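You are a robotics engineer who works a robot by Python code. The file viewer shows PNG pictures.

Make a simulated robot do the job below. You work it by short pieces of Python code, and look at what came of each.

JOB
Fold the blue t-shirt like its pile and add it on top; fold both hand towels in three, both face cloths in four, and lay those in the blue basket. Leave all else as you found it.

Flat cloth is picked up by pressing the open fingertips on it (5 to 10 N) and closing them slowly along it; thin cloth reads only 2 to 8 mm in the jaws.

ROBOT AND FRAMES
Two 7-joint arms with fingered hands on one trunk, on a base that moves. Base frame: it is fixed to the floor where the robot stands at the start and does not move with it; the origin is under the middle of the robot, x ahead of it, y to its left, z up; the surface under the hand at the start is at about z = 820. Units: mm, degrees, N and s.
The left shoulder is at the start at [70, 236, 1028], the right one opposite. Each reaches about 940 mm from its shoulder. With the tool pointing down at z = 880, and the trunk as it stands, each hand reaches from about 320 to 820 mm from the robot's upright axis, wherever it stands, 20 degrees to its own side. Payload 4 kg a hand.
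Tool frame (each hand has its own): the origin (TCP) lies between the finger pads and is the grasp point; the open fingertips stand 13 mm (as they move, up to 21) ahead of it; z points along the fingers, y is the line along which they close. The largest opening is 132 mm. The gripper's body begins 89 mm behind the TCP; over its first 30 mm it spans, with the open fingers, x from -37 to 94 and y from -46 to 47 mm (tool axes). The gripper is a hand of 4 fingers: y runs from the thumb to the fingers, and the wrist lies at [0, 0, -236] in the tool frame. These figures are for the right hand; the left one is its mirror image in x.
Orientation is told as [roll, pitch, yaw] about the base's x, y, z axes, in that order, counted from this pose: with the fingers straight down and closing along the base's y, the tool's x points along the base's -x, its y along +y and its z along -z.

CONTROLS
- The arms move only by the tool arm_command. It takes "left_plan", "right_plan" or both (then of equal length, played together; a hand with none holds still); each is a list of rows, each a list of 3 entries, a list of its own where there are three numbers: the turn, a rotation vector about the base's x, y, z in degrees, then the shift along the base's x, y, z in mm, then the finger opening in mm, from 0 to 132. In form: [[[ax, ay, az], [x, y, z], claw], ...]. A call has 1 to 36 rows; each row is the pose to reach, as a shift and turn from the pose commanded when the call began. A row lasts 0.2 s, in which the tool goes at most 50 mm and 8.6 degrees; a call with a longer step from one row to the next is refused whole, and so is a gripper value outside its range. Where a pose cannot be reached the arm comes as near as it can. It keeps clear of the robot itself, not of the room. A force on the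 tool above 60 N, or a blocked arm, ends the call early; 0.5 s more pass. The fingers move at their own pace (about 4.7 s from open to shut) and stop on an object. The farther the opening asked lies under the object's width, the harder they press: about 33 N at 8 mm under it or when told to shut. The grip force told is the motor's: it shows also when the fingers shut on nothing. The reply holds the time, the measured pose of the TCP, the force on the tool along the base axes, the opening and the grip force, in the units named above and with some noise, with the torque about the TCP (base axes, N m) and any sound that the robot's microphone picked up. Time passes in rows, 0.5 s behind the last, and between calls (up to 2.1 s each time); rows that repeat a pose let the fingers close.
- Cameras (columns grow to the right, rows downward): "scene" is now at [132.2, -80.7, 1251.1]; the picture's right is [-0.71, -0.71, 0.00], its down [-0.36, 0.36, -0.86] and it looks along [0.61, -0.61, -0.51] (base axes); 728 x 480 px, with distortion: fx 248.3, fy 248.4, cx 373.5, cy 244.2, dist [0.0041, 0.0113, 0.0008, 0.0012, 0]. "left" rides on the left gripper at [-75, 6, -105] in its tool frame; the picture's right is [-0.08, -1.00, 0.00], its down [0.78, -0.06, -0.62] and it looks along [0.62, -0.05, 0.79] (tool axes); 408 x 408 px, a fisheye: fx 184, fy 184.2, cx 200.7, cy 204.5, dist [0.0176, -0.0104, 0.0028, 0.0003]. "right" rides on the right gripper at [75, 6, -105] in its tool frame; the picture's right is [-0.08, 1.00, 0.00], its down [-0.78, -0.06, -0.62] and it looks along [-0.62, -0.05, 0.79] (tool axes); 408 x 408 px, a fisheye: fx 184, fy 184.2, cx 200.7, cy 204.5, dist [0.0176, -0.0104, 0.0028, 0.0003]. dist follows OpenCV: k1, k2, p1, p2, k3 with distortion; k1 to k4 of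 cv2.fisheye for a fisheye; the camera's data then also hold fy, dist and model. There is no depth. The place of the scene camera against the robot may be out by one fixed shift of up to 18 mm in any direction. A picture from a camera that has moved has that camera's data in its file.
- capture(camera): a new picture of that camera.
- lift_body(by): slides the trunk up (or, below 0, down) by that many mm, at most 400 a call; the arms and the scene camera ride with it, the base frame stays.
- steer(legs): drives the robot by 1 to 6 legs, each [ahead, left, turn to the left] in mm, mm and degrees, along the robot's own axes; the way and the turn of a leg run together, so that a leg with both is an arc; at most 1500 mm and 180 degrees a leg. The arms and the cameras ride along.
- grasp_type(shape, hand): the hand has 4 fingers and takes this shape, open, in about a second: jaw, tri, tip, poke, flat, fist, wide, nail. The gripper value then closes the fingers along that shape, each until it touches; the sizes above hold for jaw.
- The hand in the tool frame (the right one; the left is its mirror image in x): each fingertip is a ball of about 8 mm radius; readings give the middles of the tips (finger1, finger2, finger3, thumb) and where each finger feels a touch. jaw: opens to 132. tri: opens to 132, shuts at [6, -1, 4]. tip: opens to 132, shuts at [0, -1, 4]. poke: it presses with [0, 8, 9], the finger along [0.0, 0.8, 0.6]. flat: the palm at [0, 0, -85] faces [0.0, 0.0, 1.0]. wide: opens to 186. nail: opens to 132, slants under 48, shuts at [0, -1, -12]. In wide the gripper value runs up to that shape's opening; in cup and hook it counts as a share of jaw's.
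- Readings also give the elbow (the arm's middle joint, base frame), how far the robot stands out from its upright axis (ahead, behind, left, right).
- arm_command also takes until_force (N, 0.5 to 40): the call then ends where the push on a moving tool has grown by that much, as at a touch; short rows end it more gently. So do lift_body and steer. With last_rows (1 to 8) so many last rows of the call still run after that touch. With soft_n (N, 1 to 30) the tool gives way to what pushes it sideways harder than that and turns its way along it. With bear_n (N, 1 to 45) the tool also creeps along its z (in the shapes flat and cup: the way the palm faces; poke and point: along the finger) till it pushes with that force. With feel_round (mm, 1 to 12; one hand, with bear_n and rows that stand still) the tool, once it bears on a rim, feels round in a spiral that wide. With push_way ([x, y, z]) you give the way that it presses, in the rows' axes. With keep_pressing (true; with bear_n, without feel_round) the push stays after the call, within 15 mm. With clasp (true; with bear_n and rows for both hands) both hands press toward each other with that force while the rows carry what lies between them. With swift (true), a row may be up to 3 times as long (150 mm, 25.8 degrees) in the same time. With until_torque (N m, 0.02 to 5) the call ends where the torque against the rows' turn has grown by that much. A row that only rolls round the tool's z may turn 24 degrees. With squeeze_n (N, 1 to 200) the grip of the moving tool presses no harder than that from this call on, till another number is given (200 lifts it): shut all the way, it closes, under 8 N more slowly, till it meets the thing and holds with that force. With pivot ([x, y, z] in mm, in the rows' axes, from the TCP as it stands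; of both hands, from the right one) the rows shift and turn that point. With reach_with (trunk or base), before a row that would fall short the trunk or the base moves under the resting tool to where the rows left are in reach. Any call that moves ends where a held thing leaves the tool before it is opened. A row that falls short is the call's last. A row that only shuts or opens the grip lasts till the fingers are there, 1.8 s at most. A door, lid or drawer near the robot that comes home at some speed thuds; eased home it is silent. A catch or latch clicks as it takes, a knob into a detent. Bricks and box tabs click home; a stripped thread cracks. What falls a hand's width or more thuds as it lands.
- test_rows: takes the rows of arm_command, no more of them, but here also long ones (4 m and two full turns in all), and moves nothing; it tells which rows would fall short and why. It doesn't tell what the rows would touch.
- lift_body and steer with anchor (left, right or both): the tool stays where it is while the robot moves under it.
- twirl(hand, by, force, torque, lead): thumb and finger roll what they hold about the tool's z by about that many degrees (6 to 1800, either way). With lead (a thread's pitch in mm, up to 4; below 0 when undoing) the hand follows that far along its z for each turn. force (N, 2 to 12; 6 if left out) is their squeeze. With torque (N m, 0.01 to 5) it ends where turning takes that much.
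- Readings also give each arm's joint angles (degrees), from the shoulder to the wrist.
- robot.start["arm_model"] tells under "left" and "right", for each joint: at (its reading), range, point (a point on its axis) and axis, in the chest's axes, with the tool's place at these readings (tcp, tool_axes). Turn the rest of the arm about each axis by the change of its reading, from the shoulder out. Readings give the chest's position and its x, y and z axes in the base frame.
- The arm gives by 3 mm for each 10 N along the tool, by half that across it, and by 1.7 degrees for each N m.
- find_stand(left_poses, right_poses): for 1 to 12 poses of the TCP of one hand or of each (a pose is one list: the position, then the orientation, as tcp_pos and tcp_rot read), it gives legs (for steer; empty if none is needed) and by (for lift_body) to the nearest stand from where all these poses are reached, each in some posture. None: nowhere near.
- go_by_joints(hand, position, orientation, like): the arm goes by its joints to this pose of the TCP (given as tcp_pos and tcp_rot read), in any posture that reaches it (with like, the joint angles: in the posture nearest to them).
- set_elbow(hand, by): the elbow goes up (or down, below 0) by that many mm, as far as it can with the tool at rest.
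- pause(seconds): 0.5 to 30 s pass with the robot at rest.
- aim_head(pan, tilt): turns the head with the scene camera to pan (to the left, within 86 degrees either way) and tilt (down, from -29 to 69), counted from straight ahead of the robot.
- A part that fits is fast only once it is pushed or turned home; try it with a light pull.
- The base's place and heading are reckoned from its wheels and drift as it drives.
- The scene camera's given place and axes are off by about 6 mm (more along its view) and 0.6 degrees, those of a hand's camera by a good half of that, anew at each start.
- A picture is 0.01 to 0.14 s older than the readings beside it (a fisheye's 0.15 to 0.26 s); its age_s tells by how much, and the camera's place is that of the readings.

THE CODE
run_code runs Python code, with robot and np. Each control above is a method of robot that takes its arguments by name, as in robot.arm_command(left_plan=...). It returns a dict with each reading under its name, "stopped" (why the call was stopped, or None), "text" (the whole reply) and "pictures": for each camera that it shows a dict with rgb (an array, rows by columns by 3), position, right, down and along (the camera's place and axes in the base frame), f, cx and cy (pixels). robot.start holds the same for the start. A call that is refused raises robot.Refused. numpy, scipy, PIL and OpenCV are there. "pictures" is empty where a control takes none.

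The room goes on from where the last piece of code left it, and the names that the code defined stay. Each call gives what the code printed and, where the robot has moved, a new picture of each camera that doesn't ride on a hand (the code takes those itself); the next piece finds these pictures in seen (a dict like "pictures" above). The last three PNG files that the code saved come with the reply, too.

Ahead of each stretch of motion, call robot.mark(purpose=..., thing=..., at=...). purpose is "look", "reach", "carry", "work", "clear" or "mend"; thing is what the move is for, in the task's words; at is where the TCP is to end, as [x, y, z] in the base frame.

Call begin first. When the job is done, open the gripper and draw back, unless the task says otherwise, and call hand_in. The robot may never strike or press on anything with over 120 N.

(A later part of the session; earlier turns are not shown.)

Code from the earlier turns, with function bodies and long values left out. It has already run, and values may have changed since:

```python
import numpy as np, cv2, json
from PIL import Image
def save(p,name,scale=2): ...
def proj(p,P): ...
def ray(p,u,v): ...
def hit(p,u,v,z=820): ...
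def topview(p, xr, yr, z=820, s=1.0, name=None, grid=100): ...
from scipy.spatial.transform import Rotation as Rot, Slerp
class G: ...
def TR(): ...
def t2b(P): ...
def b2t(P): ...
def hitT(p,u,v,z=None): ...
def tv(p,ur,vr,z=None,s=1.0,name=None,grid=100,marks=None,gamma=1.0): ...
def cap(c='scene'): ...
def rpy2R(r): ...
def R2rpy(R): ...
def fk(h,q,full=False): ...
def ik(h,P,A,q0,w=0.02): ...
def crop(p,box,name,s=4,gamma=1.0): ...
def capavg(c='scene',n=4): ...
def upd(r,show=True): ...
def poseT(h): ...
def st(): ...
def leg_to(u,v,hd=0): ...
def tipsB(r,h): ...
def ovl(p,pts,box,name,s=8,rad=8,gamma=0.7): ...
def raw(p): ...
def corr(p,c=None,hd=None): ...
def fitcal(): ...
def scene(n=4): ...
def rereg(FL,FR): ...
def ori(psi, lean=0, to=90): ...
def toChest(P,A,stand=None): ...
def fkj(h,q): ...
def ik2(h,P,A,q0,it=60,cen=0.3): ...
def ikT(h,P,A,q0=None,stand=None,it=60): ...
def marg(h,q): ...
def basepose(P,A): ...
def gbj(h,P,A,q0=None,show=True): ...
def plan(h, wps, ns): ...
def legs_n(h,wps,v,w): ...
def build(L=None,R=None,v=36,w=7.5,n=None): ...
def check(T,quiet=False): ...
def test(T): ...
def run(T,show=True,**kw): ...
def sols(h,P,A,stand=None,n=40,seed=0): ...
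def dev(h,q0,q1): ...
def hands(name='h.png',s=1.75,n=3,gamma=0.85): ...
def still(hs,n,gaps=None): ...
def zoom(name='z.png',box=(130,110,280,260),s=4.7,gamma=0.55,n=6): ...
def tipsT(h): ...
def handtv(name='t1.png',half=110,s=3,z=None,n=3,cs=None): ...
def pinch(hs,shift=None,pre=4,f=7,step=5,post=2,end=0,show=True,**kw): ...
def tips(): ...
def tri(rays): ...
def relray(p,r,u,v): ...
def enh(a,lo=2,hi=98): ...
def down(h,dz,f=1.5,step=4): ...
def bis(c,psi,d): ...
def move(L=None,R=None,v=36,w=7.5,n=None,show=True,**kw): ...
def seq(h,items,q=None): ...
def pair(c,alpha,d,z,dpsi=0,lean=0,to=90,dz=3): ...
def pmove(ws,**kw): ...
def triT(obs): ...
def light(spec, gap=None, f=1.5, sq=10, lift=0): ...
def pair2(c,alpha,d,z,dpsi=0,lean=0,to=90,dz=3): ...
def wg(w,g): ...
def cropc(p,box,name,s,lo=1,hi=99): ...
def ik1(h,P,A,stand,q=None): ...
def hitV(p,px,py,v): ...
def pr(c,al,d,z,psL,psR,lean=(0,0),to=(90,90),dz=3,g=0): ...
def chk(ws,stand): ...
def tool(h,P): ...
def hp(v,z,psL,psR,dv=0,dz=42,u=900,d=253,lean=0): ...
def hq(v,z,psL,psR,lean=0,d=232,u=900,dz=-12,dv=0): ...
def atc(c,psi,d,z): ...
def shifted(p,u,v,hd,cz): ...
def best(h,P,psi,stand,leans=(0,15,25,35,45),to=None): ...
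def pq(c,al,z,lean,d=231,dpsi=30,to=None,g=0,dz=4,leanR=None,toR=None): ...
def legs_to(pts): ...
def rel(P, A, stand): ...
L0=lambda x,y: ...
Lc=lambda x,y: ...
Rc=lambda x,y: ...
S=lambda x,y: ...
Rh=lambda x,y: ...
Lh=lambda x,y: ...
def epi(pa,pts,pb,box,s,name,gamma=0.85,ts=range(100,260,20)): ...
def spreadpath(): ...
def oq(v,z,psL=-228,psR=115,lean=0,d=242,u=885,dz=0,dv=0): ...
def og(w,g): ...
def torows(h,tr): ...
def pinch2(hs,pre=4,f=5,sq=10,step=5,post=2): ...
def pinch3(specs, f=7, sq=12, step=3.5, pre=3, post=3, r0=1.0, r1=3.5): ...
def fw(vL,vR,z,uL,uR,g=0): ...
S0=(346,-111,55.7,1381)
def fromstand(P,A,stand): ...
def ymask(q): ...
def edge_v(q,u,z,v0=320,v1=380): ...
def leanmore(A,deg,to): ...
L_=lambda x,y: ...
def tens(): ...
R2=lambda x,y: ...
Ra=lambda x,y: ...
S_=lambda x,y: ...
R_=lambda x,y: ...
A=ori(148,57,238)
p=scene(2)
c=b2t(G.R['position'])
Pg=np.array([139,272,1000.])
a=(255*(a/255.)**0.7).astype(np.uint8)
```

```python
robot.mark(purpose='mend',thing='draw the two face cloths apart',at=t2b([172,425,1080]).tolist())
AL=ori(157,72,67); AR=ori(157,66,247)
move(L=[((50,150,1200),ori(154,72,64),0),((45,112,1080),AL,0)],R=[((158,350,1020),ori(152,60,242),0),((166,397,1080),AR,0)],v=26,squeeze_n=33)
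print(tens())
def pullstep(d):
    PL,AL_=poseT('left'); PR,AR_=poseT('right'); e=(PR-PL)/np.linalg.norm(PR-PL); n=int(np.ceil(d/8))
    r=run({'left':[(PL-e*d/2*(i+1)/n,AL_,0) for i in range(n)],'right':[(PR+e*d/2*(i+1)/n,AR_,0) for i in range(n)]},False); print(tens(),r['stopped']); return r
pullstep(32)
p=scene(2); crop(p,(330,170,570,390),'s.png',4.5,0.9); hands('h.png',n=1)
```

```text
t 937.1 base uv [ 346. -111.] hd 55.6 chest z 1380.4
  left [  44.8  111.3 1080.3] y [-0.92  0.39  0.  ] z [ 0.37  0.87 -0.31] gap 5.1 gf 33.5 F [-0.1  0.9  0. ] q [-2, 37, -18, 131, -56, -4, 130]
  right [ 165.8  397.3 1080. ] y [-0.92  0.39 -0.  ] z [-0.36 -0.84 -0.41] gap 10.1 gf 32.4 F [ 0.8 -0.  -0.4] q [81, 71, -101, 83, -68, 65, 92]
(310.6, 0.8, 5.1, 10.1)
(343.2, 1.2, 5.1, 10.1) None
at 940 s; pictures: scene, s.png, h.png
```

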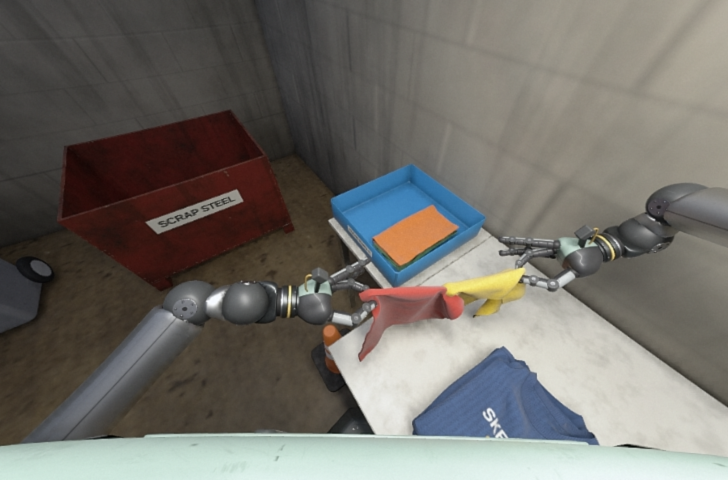

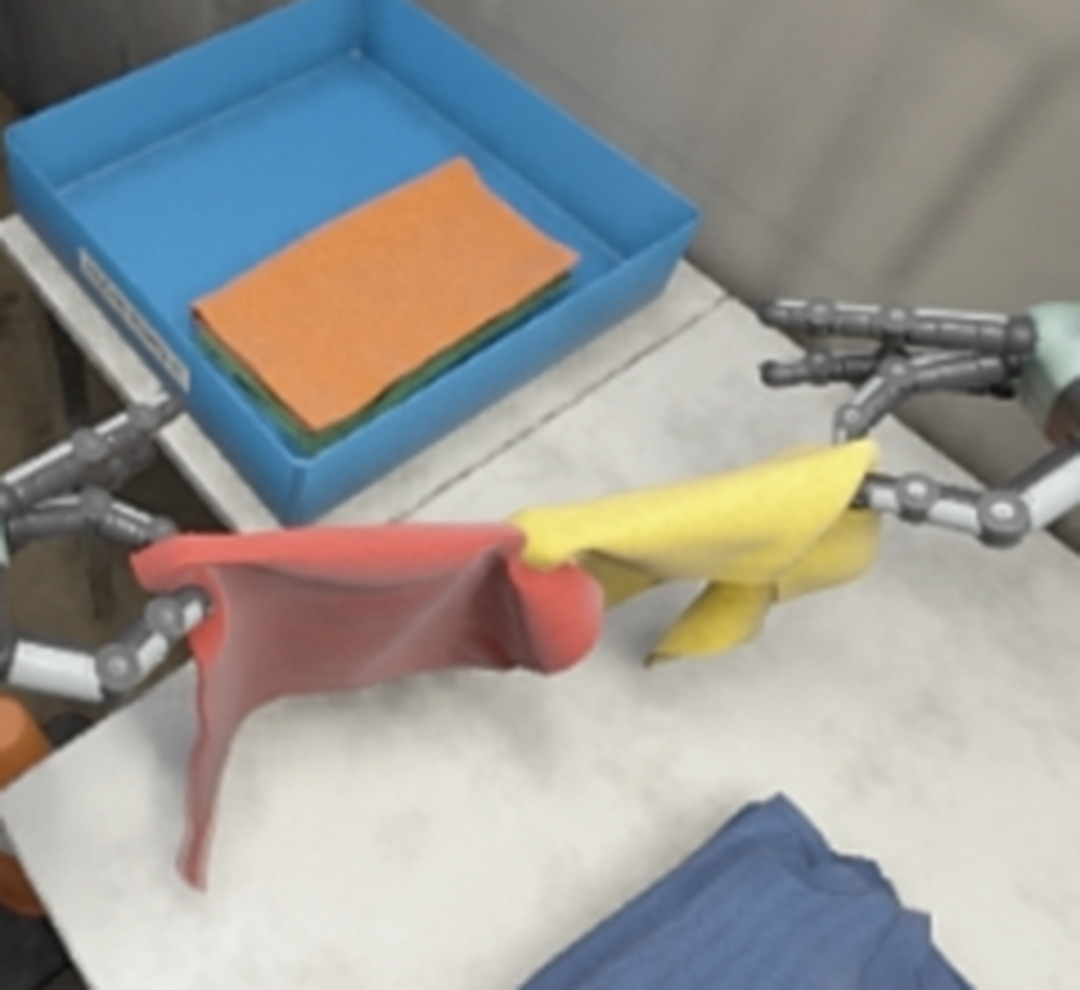

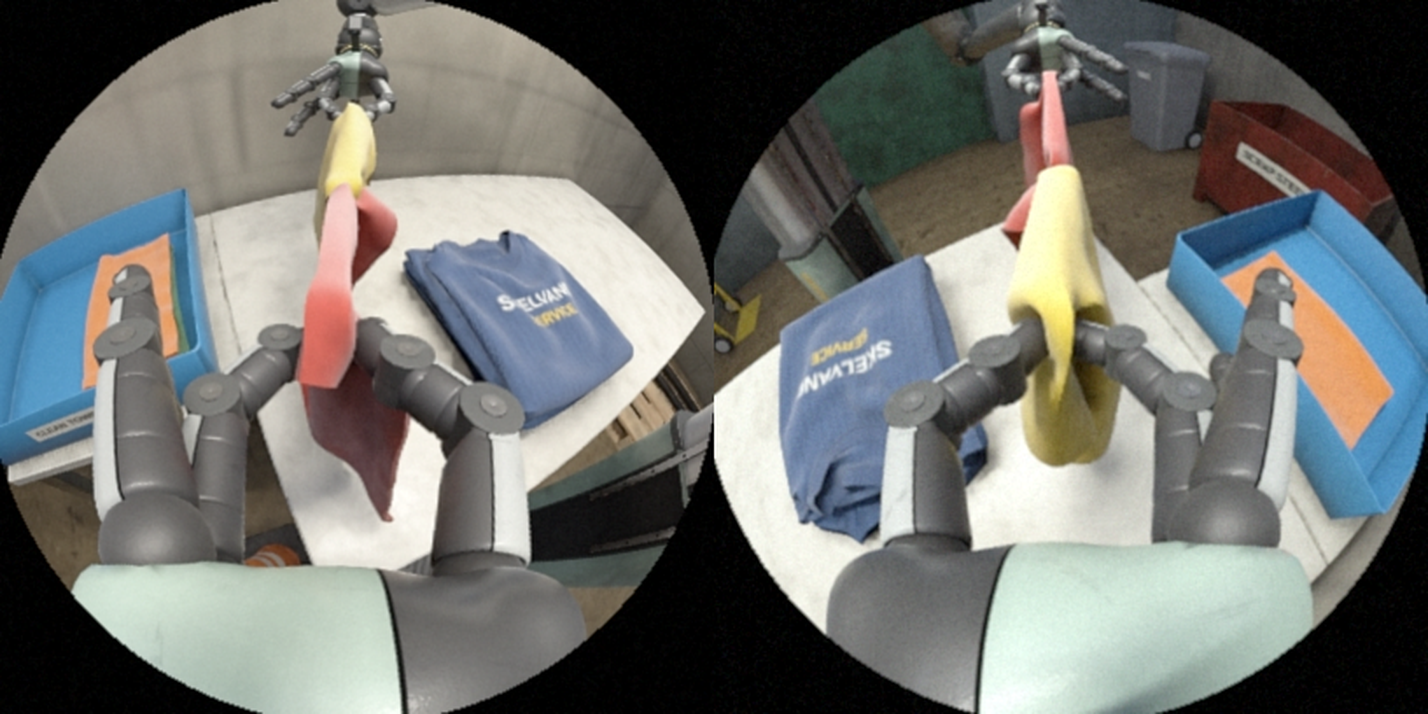

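```python
print(b2t(G.r['left_elbow']).round(),b2t(G.r['right_elbow']).round())
t0=tens()[1]
for d in (24,16,14,12,12):
    r=pullstep(d); t=tens()[1]
    if r['stopped'] or t<t0-3 or t>30: break
    t0=t
print(G.r['left_fingertips'],G.r['right_fingertips'])
p=scene(2); crop(p,(330,170,570,390),'s.png',4.5,0.9); hands('h.png',n=1)
```

```text
[  24. -433. 1105.] [ 476.  467. 1356.]
(366.6, 2.5, 5.1, 10.1) None
(380.7, 5.2, 4.8, 9.9) None
(391.8, 9.0, 4.4, 9.9) None
(401.6, 13.9, 4.4, 9.2) None
(410.4, 18.2, 3.7, 8.8) None
[[-23.0, 85.8, -0.2], [0.3, 4.9, 4.3], [23.0, 88.8, -0.7], [-0.4, -9.0, 1.8]] [[23.3, 88.1, -0.7], [-0.3, 7.1, 2.2], [-22.9, 77.9, 4.5], [-1.3, -12.6, 2.1]]
at 947 s; pictures: scene, s.png, h.png
```

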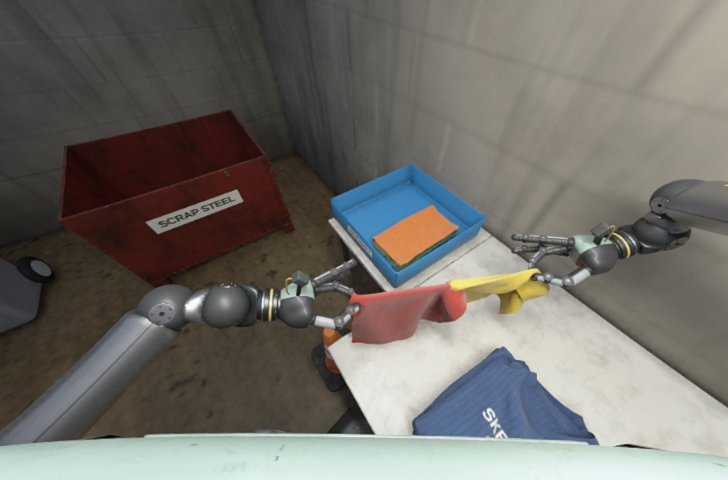

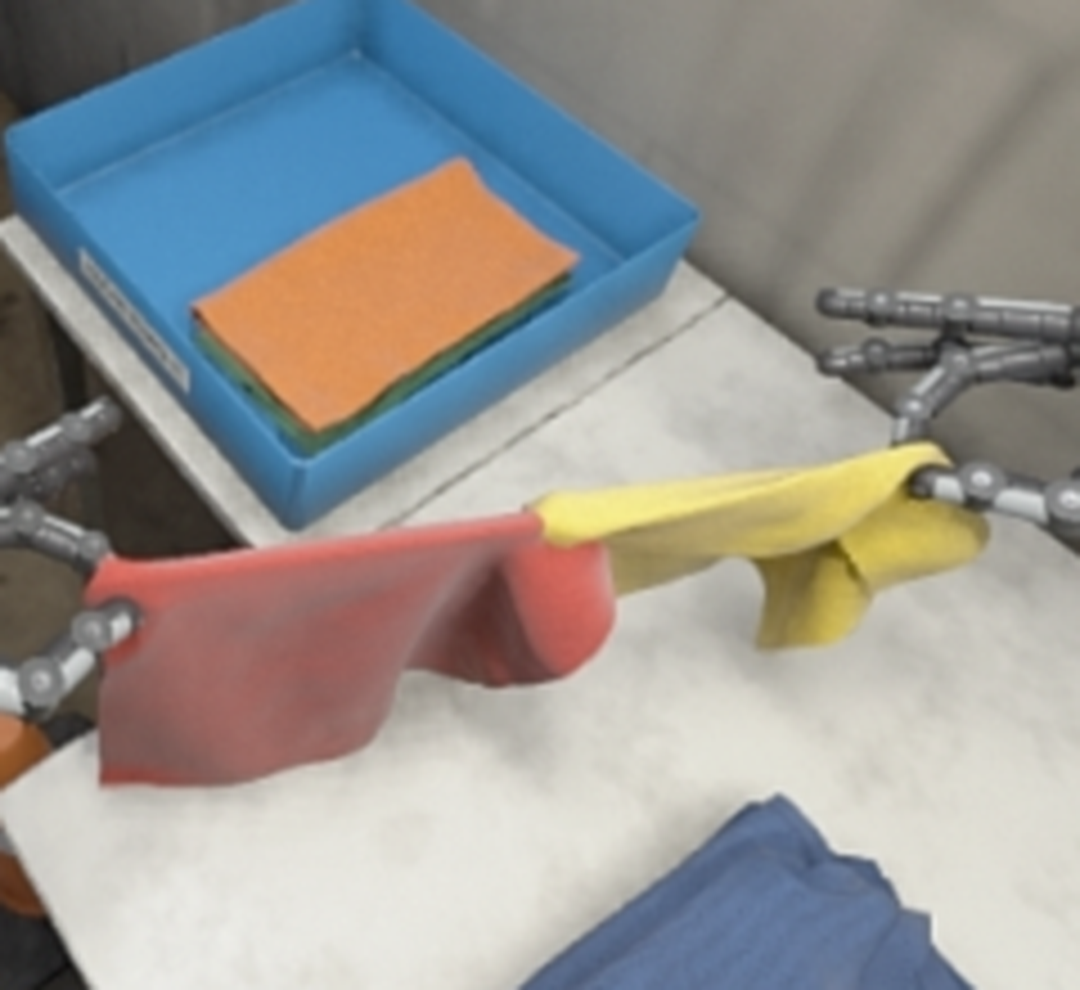

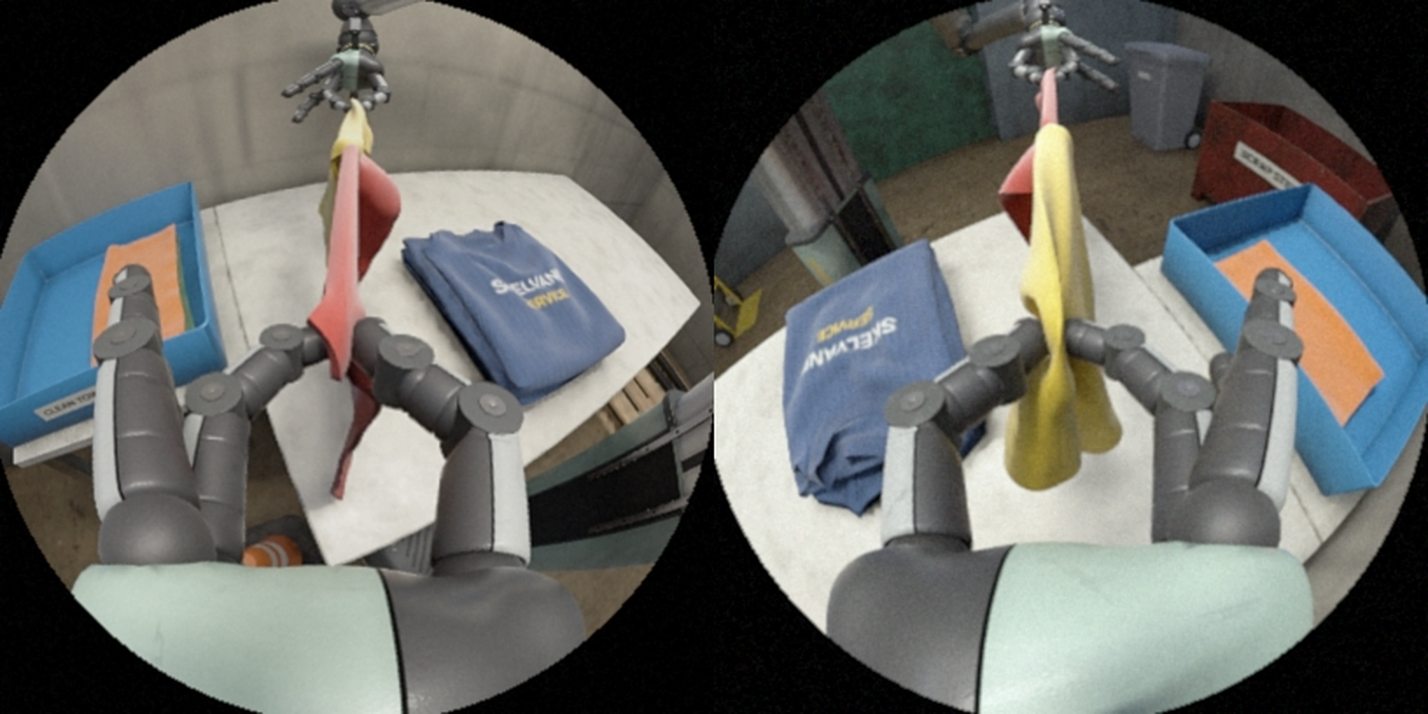

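```python
t0=tens()[1]
for d in (12,12,12,12):
    r=pullstep(d); t=tens()[1]
    if r['stopped'] or t<t0-2 or t>33: break
    t0=t
print(G.r['left_fingertips'],G.r['right_fingertips'])
p=scene(2); crop(p,(310,170,590,390),'s.png',4,0.9); hands('h.png',n=1); st()
```

```text
(419.5, 22.1, 2.9, 7.3) None
(428.8, 24.8, 0.2, 5.5) None
(437.3, 29.7, 0.0, 1.1) None
(445.5, 35.7, 0.0, 0.0) None
[[-23.0, 85.8, -0.2], [-0.3, 6.8, 6.4], [23.0, 88.8, -0.7], [-0.1, -7.9, 2.7]] [[23.3, 88.1, -0.7], [-0.2, 11.2, 8.6], [-22.9, 77.9, 4.5], [0.0, -6.3, 0.8]]
t 951.9 base uv [ 346. -111.] hd 55.7 chest z 1381.0
  left [  19.5   48.7 1081.5] y [-0.92  0.4   0.  ] z [ 0.38  0.87 -0.31] gap 0.0 gf 33.1 F [13.3 33.1 -0.5] q [-11, 46, -7, 132, -54, 8, 129]
  right [ 191.6  459.6 1080.5] y [-0.92  0.38  0.  ] z [-0.36 -0.85 -0.39] gap 0.0 gf 33.1 F [-12.7 -32.6   0.6] q [99, 59, -138, 66, -69, 86, 74]
at 953 s; pictures: scene, s.png, h.png
```

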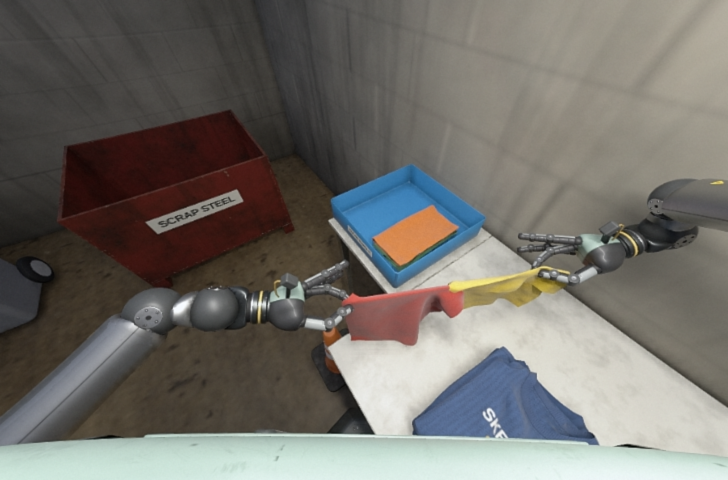

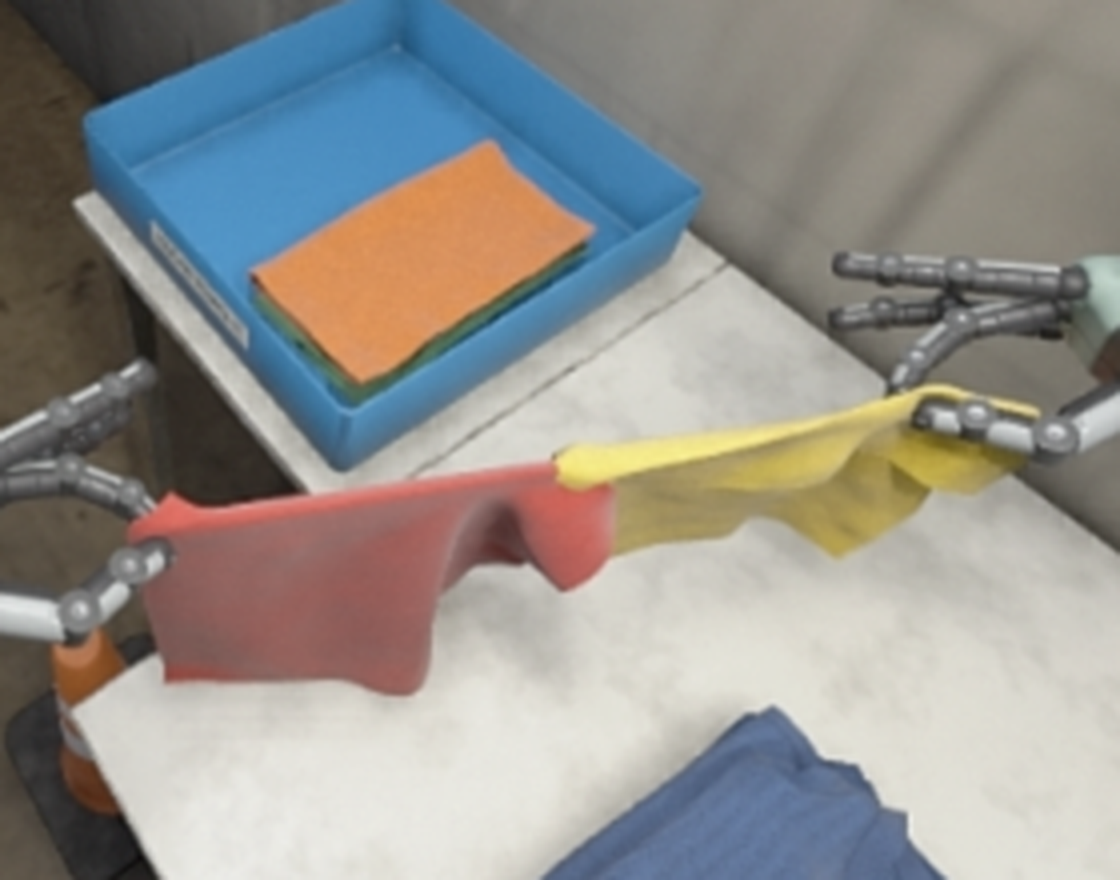

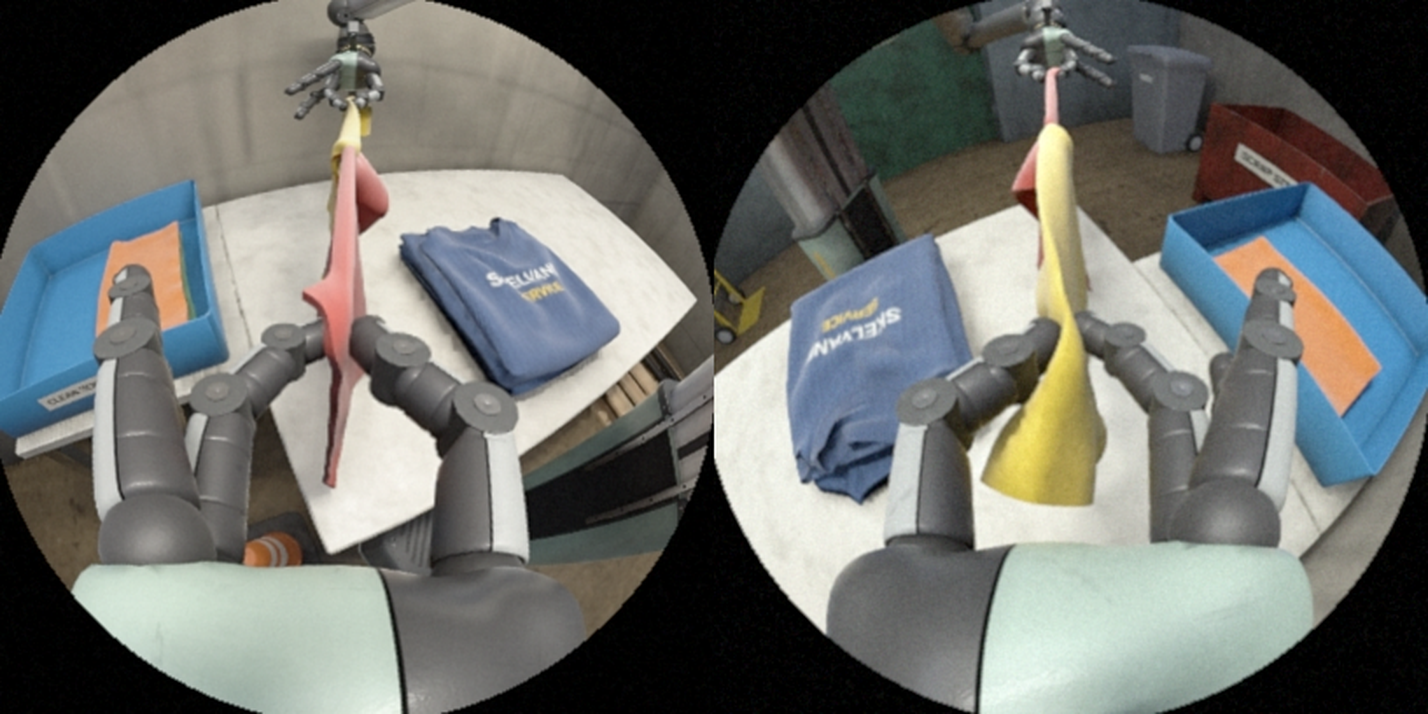

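```python
pullstep_=pullstep
def pullstep(d):
    PL,AL_=poseT('left'); PR,AR_=poseT('right'); e=(PR-PL)/np.linalg.norm(PR-PL); n=int(np.ceil(abs(d)/10))
    r=run({'left':[(PL-e*d/2*(i+1)/n,AL_,0) for i in range(n)],'right':[(PR+e*d/2*(i+1)/n,AR_,0) for i in range(n)]},False); print(tens(),r['stopped']); return r
pullstep(-62)
PL,AL=poseT('left'); PR,AR=poseT('right'); e=(PR-PL)/np.linalg.norm(PR-PL)
def roll(A,ax,deg): return Rot.from_rotvec(np.array(ax)*np.radians(deg)).as_matrix()@A
for sg in (1,-1):
    print(sg)
    seq('right',[(S0,PR.round(),roll(AR,AR[:,2],sg*a)) for a in (45,90,135,170)])
    seq('left',[(S0,PL.round(),roll(AL,AL[:,2],sg*a)) for a in (35,90,135)])
p=scene(2); crop(p,(310,170,590,390),'s.png',4,0.9); hands('h.png',n=1)
```

```text
(407.3, 3.1, 0.0, 0.0) None
1
   right (346, -111, 55.7, 1381) [ 185.  442. 1080.] err 0 0 m 16 [98, 64, -131, 72, -64, 80, 129]
   right (346, -111, 55.7, 1381) [ 185.  442. 1080.] err 0 0 m 8 [93, 63, -125, 67, -76, 79, 163]
   right (346, -111, 55.7, 1381) [ 185.  442. 1080.] err 39 13 m 1 [87, 49, -146, 53, -83, 105, 171]
   right (346, -111, 55.7, 1381) [ 185.  442. 1080.] err 124 35 m 1 [72, 50, -146, 51, -83, 114, 171]
   left (346, -111, 55.7, 1381) [  26.   67. 1080.] err 0 0 m 12 [-4, 50, -18, 132, -46, 5, 96]
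   left (346, -111, 55.7, 1381) [  26.   67. 1080.] err 0 0 m 12 [-2, 55, -24, 132, -40, 5, 42]
   left (346, -111, 55.7, 1381) [  26.   67. 1080.] err 0 0 m 12 [1, 57, -28, 132, -36, 6, -2]
-1
   right (346, -111, 55.7, 1381) [ 185.  442. 1080.] err 0 0 m 15 [99, 64, -132, 72, -62, 80, 41]
   right (346, -111, 55.7, 1381) [ 185.  442. 1080.] err 0 0 m 15 [99, 64, -132, 72, -62, 80, -4]
   right (346, -111, 55.7, 1381) [ 185.  442. 1080.] err 0 0 m 15 [99, 64, -132, 72, -62, 80, -49]
   right (346, -111, 55.7, 1381) [ 185.  442. 1080.] err 0 0 m 15 [99, 64, -132, 72, -62, 80, -84]
   left (346, -111, 55.7, 1381) [  26.   67. 1080.] err 0 0 m 7 [-7, 42, -10, 132, -57, 3, 165]
   left (346, -111, 55.7, 1381) [  26.   67. 1080.] err 77 19 m 1 [-24, -2, 14, 119, -83, -5, 171]
   left (346, -111, 55.7, 1381) [  26.   67. 1080.] err 203 41 m 1 [-46, -22, 22, 130, -83, -31, 171]
at 956 s; pictures: scene, s.png, h.png
```

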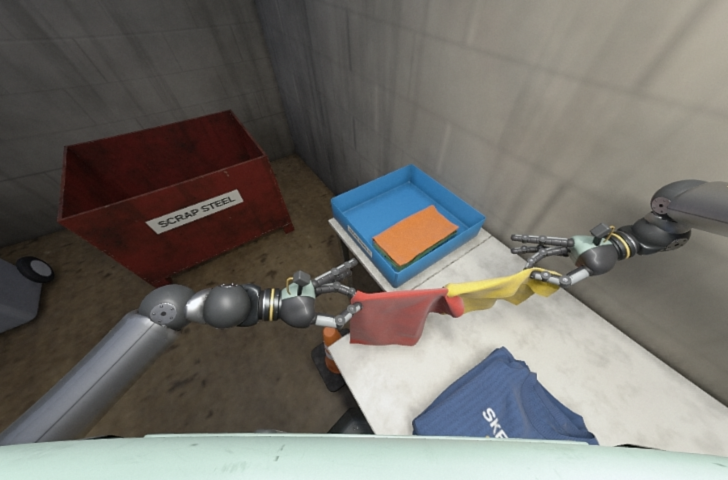

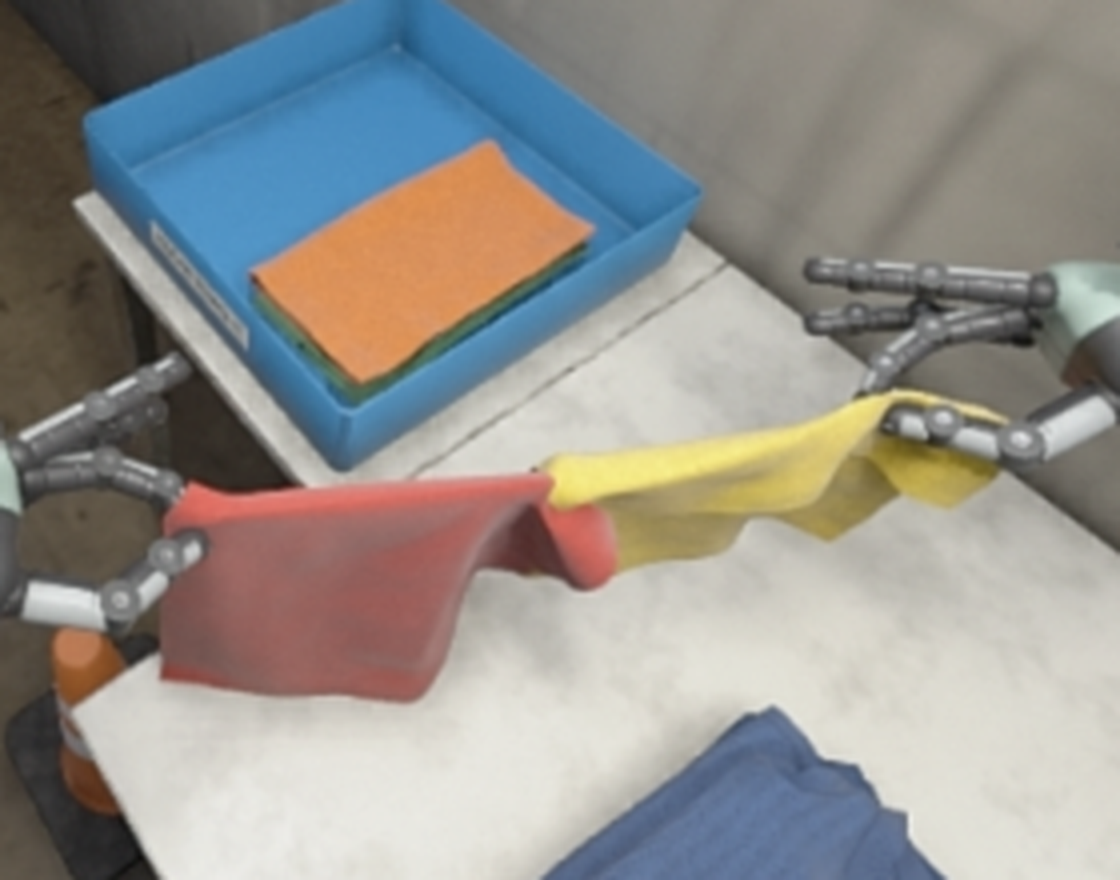

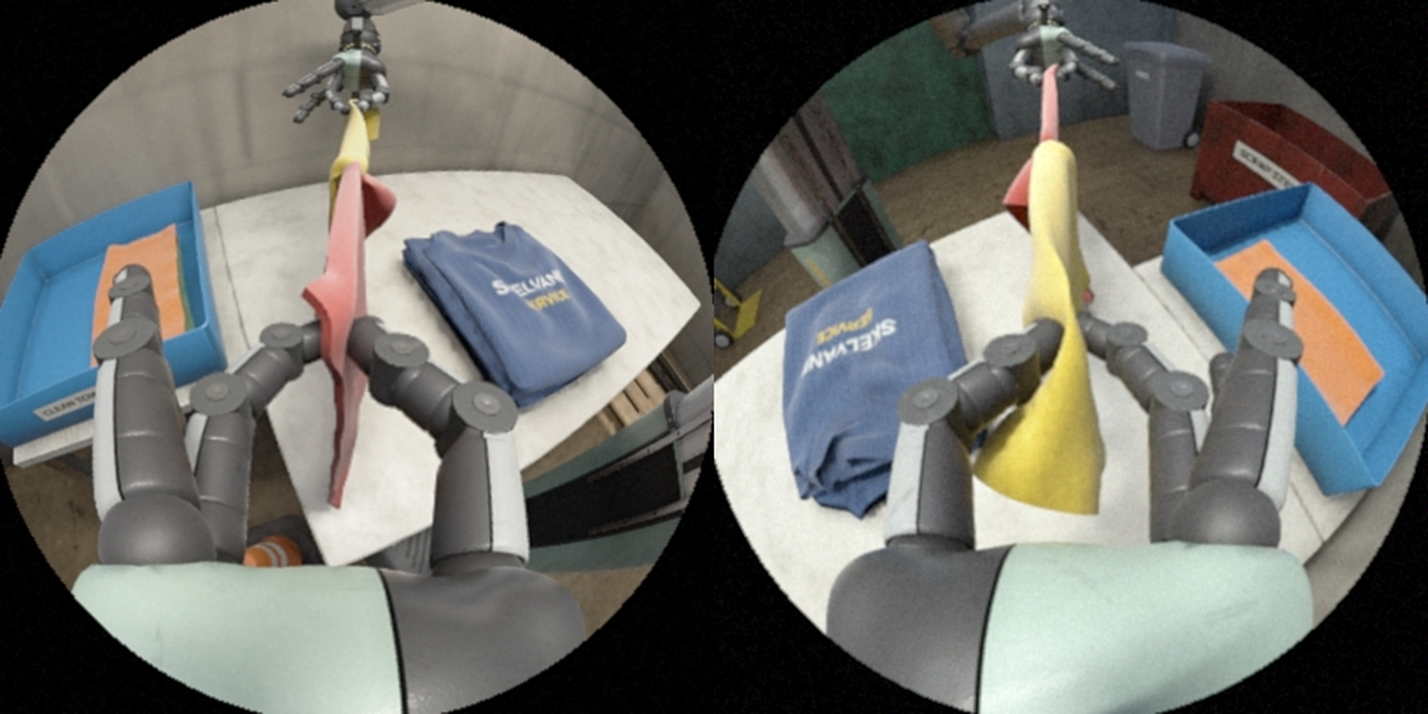

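```python
p=scene(6); G.L=capavg('left',5); G.R=capavg('right',5)
PL,AL=poseT('left'); PR,AR=poseT('right'); e=(PR-PL)/np.linalg.norm(PR-PL)
def onplane(px,py,P0=PL,e=e):
    n=np.cross(e,[0,0,1.]); a=hitT(p,px,py,800.); b=hitT(p,px,py,1200.); t=((P0-a)@n)/((b-a)@n); X=a+t*(b-a); return round(float((X-P0)@e)),round(float(X[2]))
print('knot: 1.2N',onplane(445.6,288.9),'left tcp at +32; 18N',onplane(450,285.6),'; 35N',onplane(449.5,287),'left at -19; now',onplane(448,290.5))
print('corner: 1.2N',onplane(330+135/4.5,170+552/4.5),' now',onplane(310+188/4,170+483/4))
crop(p,(420,265,500,335),'s.png',12,0.9); crop(G.L,(160,55,250,160),'t1.png',10,0.8)
```

```text
knot: 1.2N (208, 1070) left tcp at +32; 18N (215, 1083) ; 35N (215, 1076) left at -19; now (216, 1060)
corner: 1.2N (17, 1124)  now (11, 1134)
at 957 s; pictures: s.png, t1.png
```

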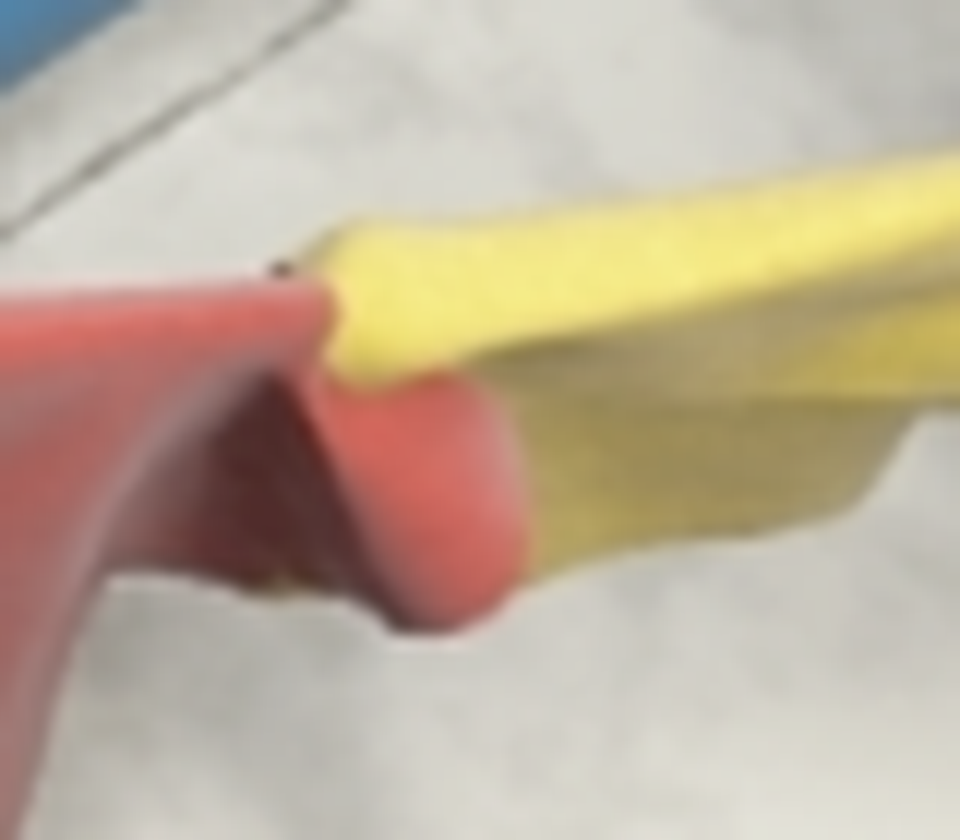

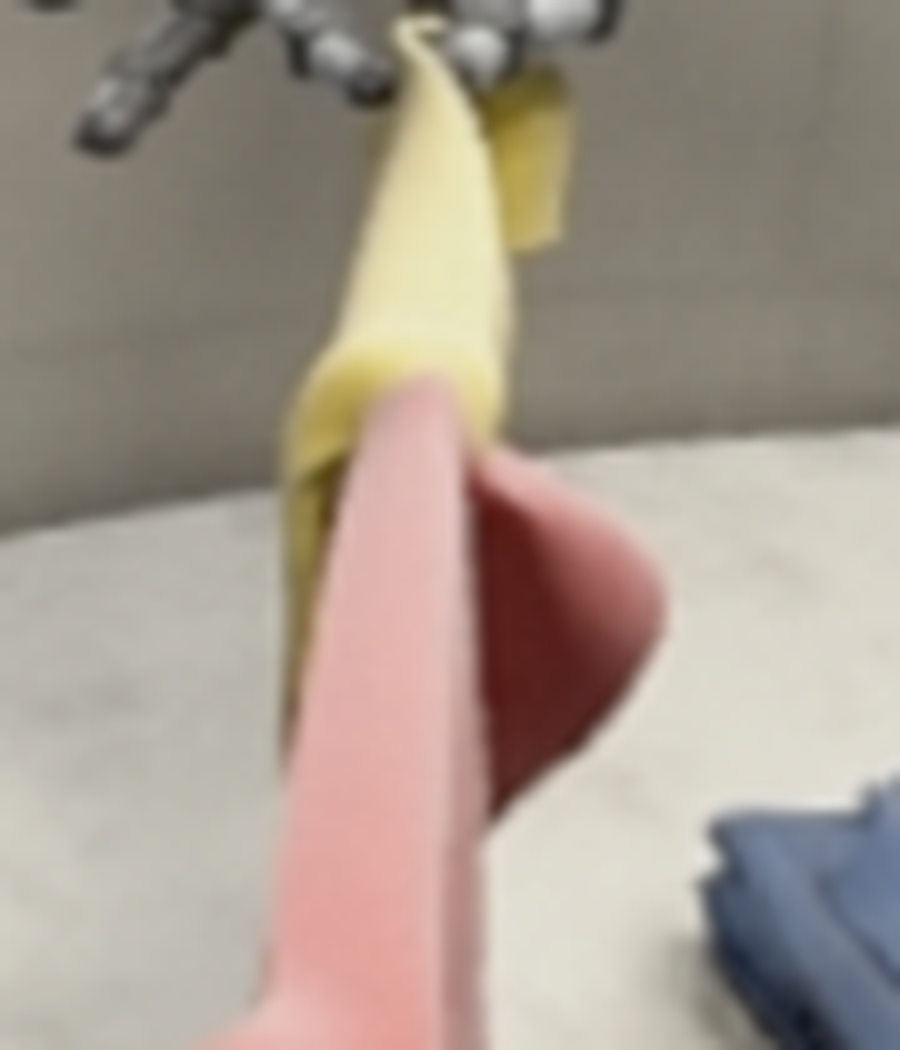

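```python
print(robot.start['pictures'].keys())
for k,q in robot.start['pictures'].items():
    try:
        a,b=proj(q,t2b(np.array([[105,215,840.]]))); print(k,a,b)
    except Exception as ex: print(k,ex)
cands=[]
def isp(v): return isinstance(v,dict) and 'rgb' in v and 'position' in v
for k,v in list(globals().items())+[('G.'+k,v) for k,v in vars(G).items()]:
    if isp(v):
        try:
            P=t2b(np.array([[105,215,840.]])); a,b=proj(v,P)
            if 0<a[0]<v['rgb'].shape[1] and 0<b[0]<v['rgb'].shape[0]: cands.append((k,round(float(np.linalg.norm(P[0]-v['position']))),a[0].round(),b[0].round()))
        except Exception as ex: pass
print(cands)
q=robot.start['pictures']['scene']; a,b=proj(q,t2b(np.array([[105,215,840.]]))); a,b=int(a[0]),int(b[0]); crop(q,(max(a-70,0),b-60,a+70,b+60),'t1.png',8,1.0)
import os; print(os.listdir('.'))
```

```text
dict_keys(['scene', 'right', 'left'])
scene [275.80008496] [270.60353936]
right [278.80640017] [225.67113775]
left [-99.] [-99.]
[('p', 775, np.float64(416.0), np.float64(334.0)), ('R0', 1021, np.float64(180.0), np.float64(60.0)), ('S1', 1083, np.float64(117.0), np.float64(270.0)), ('R1', 943, np.float64(176.0), np.float64(62.0)), ('S1c', 1085, np.float64(112.0), np.float64(265.0)), ('S2', 1110, np.float64(123.0), np.float64(274.0)), ('L2', 1070, np.float64(38.0), np.float64(129.0)), ('p1', 844, np.float64(266.0), np.float64(306.0)), ('p2', 937, np.float64(281.0), np.float64(253.0)), ('p3', 1101, np.float64(103.0), np.float64(314.0)), ('p4', 843, np.float64(207.0), np.float64(389.0)), ('q_', 1021, np.float64(180.0), np.float64(60.0)), ('G.L', 421, np.float64(201.0), np.float64(200.0)), ('G.R', 466, np.float64(198.0), np.float64(163.0)), ('G.L0', 292, np.float64(244.0), np.float64(214.0)), ('G.R0', 302, np.float64(204.0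), np.float64(194.0)), ('G.R2', 943, np.float64(176.0), np.float64(62.0)), ('G.p0', 773, np.float64(416.0), np.float64(335.0)), ('G.L1', 347, np.float64(318.0), np.float64(117.0)), ('G.Ra', 196, np.float64(276.0), np.float64(111.0))]
['now.json', '.link', 's0.png', 'left0.png', 't0.png', '.new', 'a.png', 'c0.png', '.mark', 'c2.png', 'c.png', 's.png', 'h.png', 'f2.png', '.shown', 'right0.png', 'l.png', 'z.png', 't2.png', 'printed.txt', 'c1.png', 'pics', 'f1.png', 'f0.png', 't1.png', 'b.png']
at 957 s; pictures: t1.png
```

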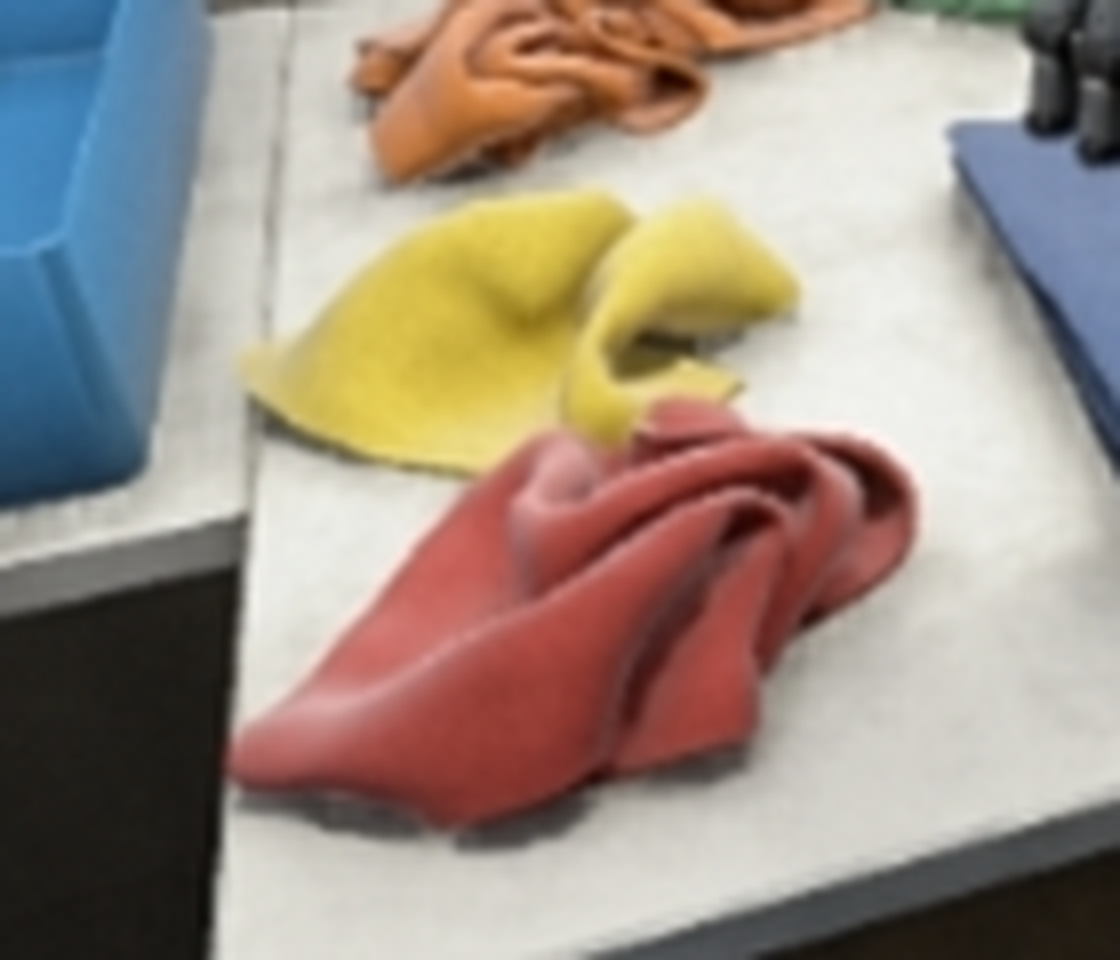

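```python
Rw=[((165,400,1170),ori(157,52,247),0),((135,350,1280),ori(157,35,247),0),((110,310,1365),ori(157,20,247),0)]
Lw=[((36,110,1060),ori(157,70,67),0),((50,160,1030),ori(157,64,67),0),((45,200,1020),ori(155,58,65),0)]
seq('right',[(S0,P,A) for P,A,g in Rw]); seq('left',[(S0,P,A) for P,A,g in Lw])
robot.mark(purpose='mend',thing='let the red face cloth hang from the hook',at=t2b([110,310,1365]).tolist())
move(L=Lw,R=Rw,v=26,squeeze_n=22)
print(tens())
p=scene(2); crop(p,(330,130,570,390),'s.png',4,0.9); hands('h.png',n=1)
```

```text
right (346, -111, 55.7, 1381) (165, 400, 1170) err 0 0 m 13 [116, 75, -121, 96, -71, 57, 106]
   right (346, -111, 55.7, 1381) (135, 350, 1280) err 0 0 m 10 [141, 66, -124, 110, -74, 52, 129]
   right (346, -111, 55.7, 1381) (110, 310, 1365) err 0 0 m 9 [155, 48, -127, 109, -75, 57, 140]
   left (346, -111, 55.7, 1381) (36, 110, 1060) err 0 0 m 16 [3, 43, -26, 128, -48, -3, 130]
   left (346, -111, 55.7, 1381) (50, 160, 1030) err 0 0 m 22 [14, 37, -40, 122, -47, -13, 132]
   left (346, -111, 55.7, 1381) (45, 200, 1020) err 0 0 m 28 [28, 33, -50, 116, -50, -17, 138]
t 960.4 base uv [ 346. -111.] hd 55.6 chest z 1380.5
  left [  44.8  199.7 1019.8] y [-0.91  0.42  0.  ] z [ 0.36  0.77 -0.53] gap 0.0 gf 22.0 F [-0.   0.1  0.1] q [17, 24, -34, 116, -63, -21, 132]
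  right [ 110.   309.3 1365.3] y [-0.92  0.39 -0.  ] z [-0.13 -0.32 -0.94] gap 0.0 gf 22.0 F [ 0.9  0.  -1. ] q [151, 49, -120, 109, -79, 56, 140]
(368.3, 0.1, 0.0, 0.0)
at 961 s; pictures: scene, s.png, h.png
```

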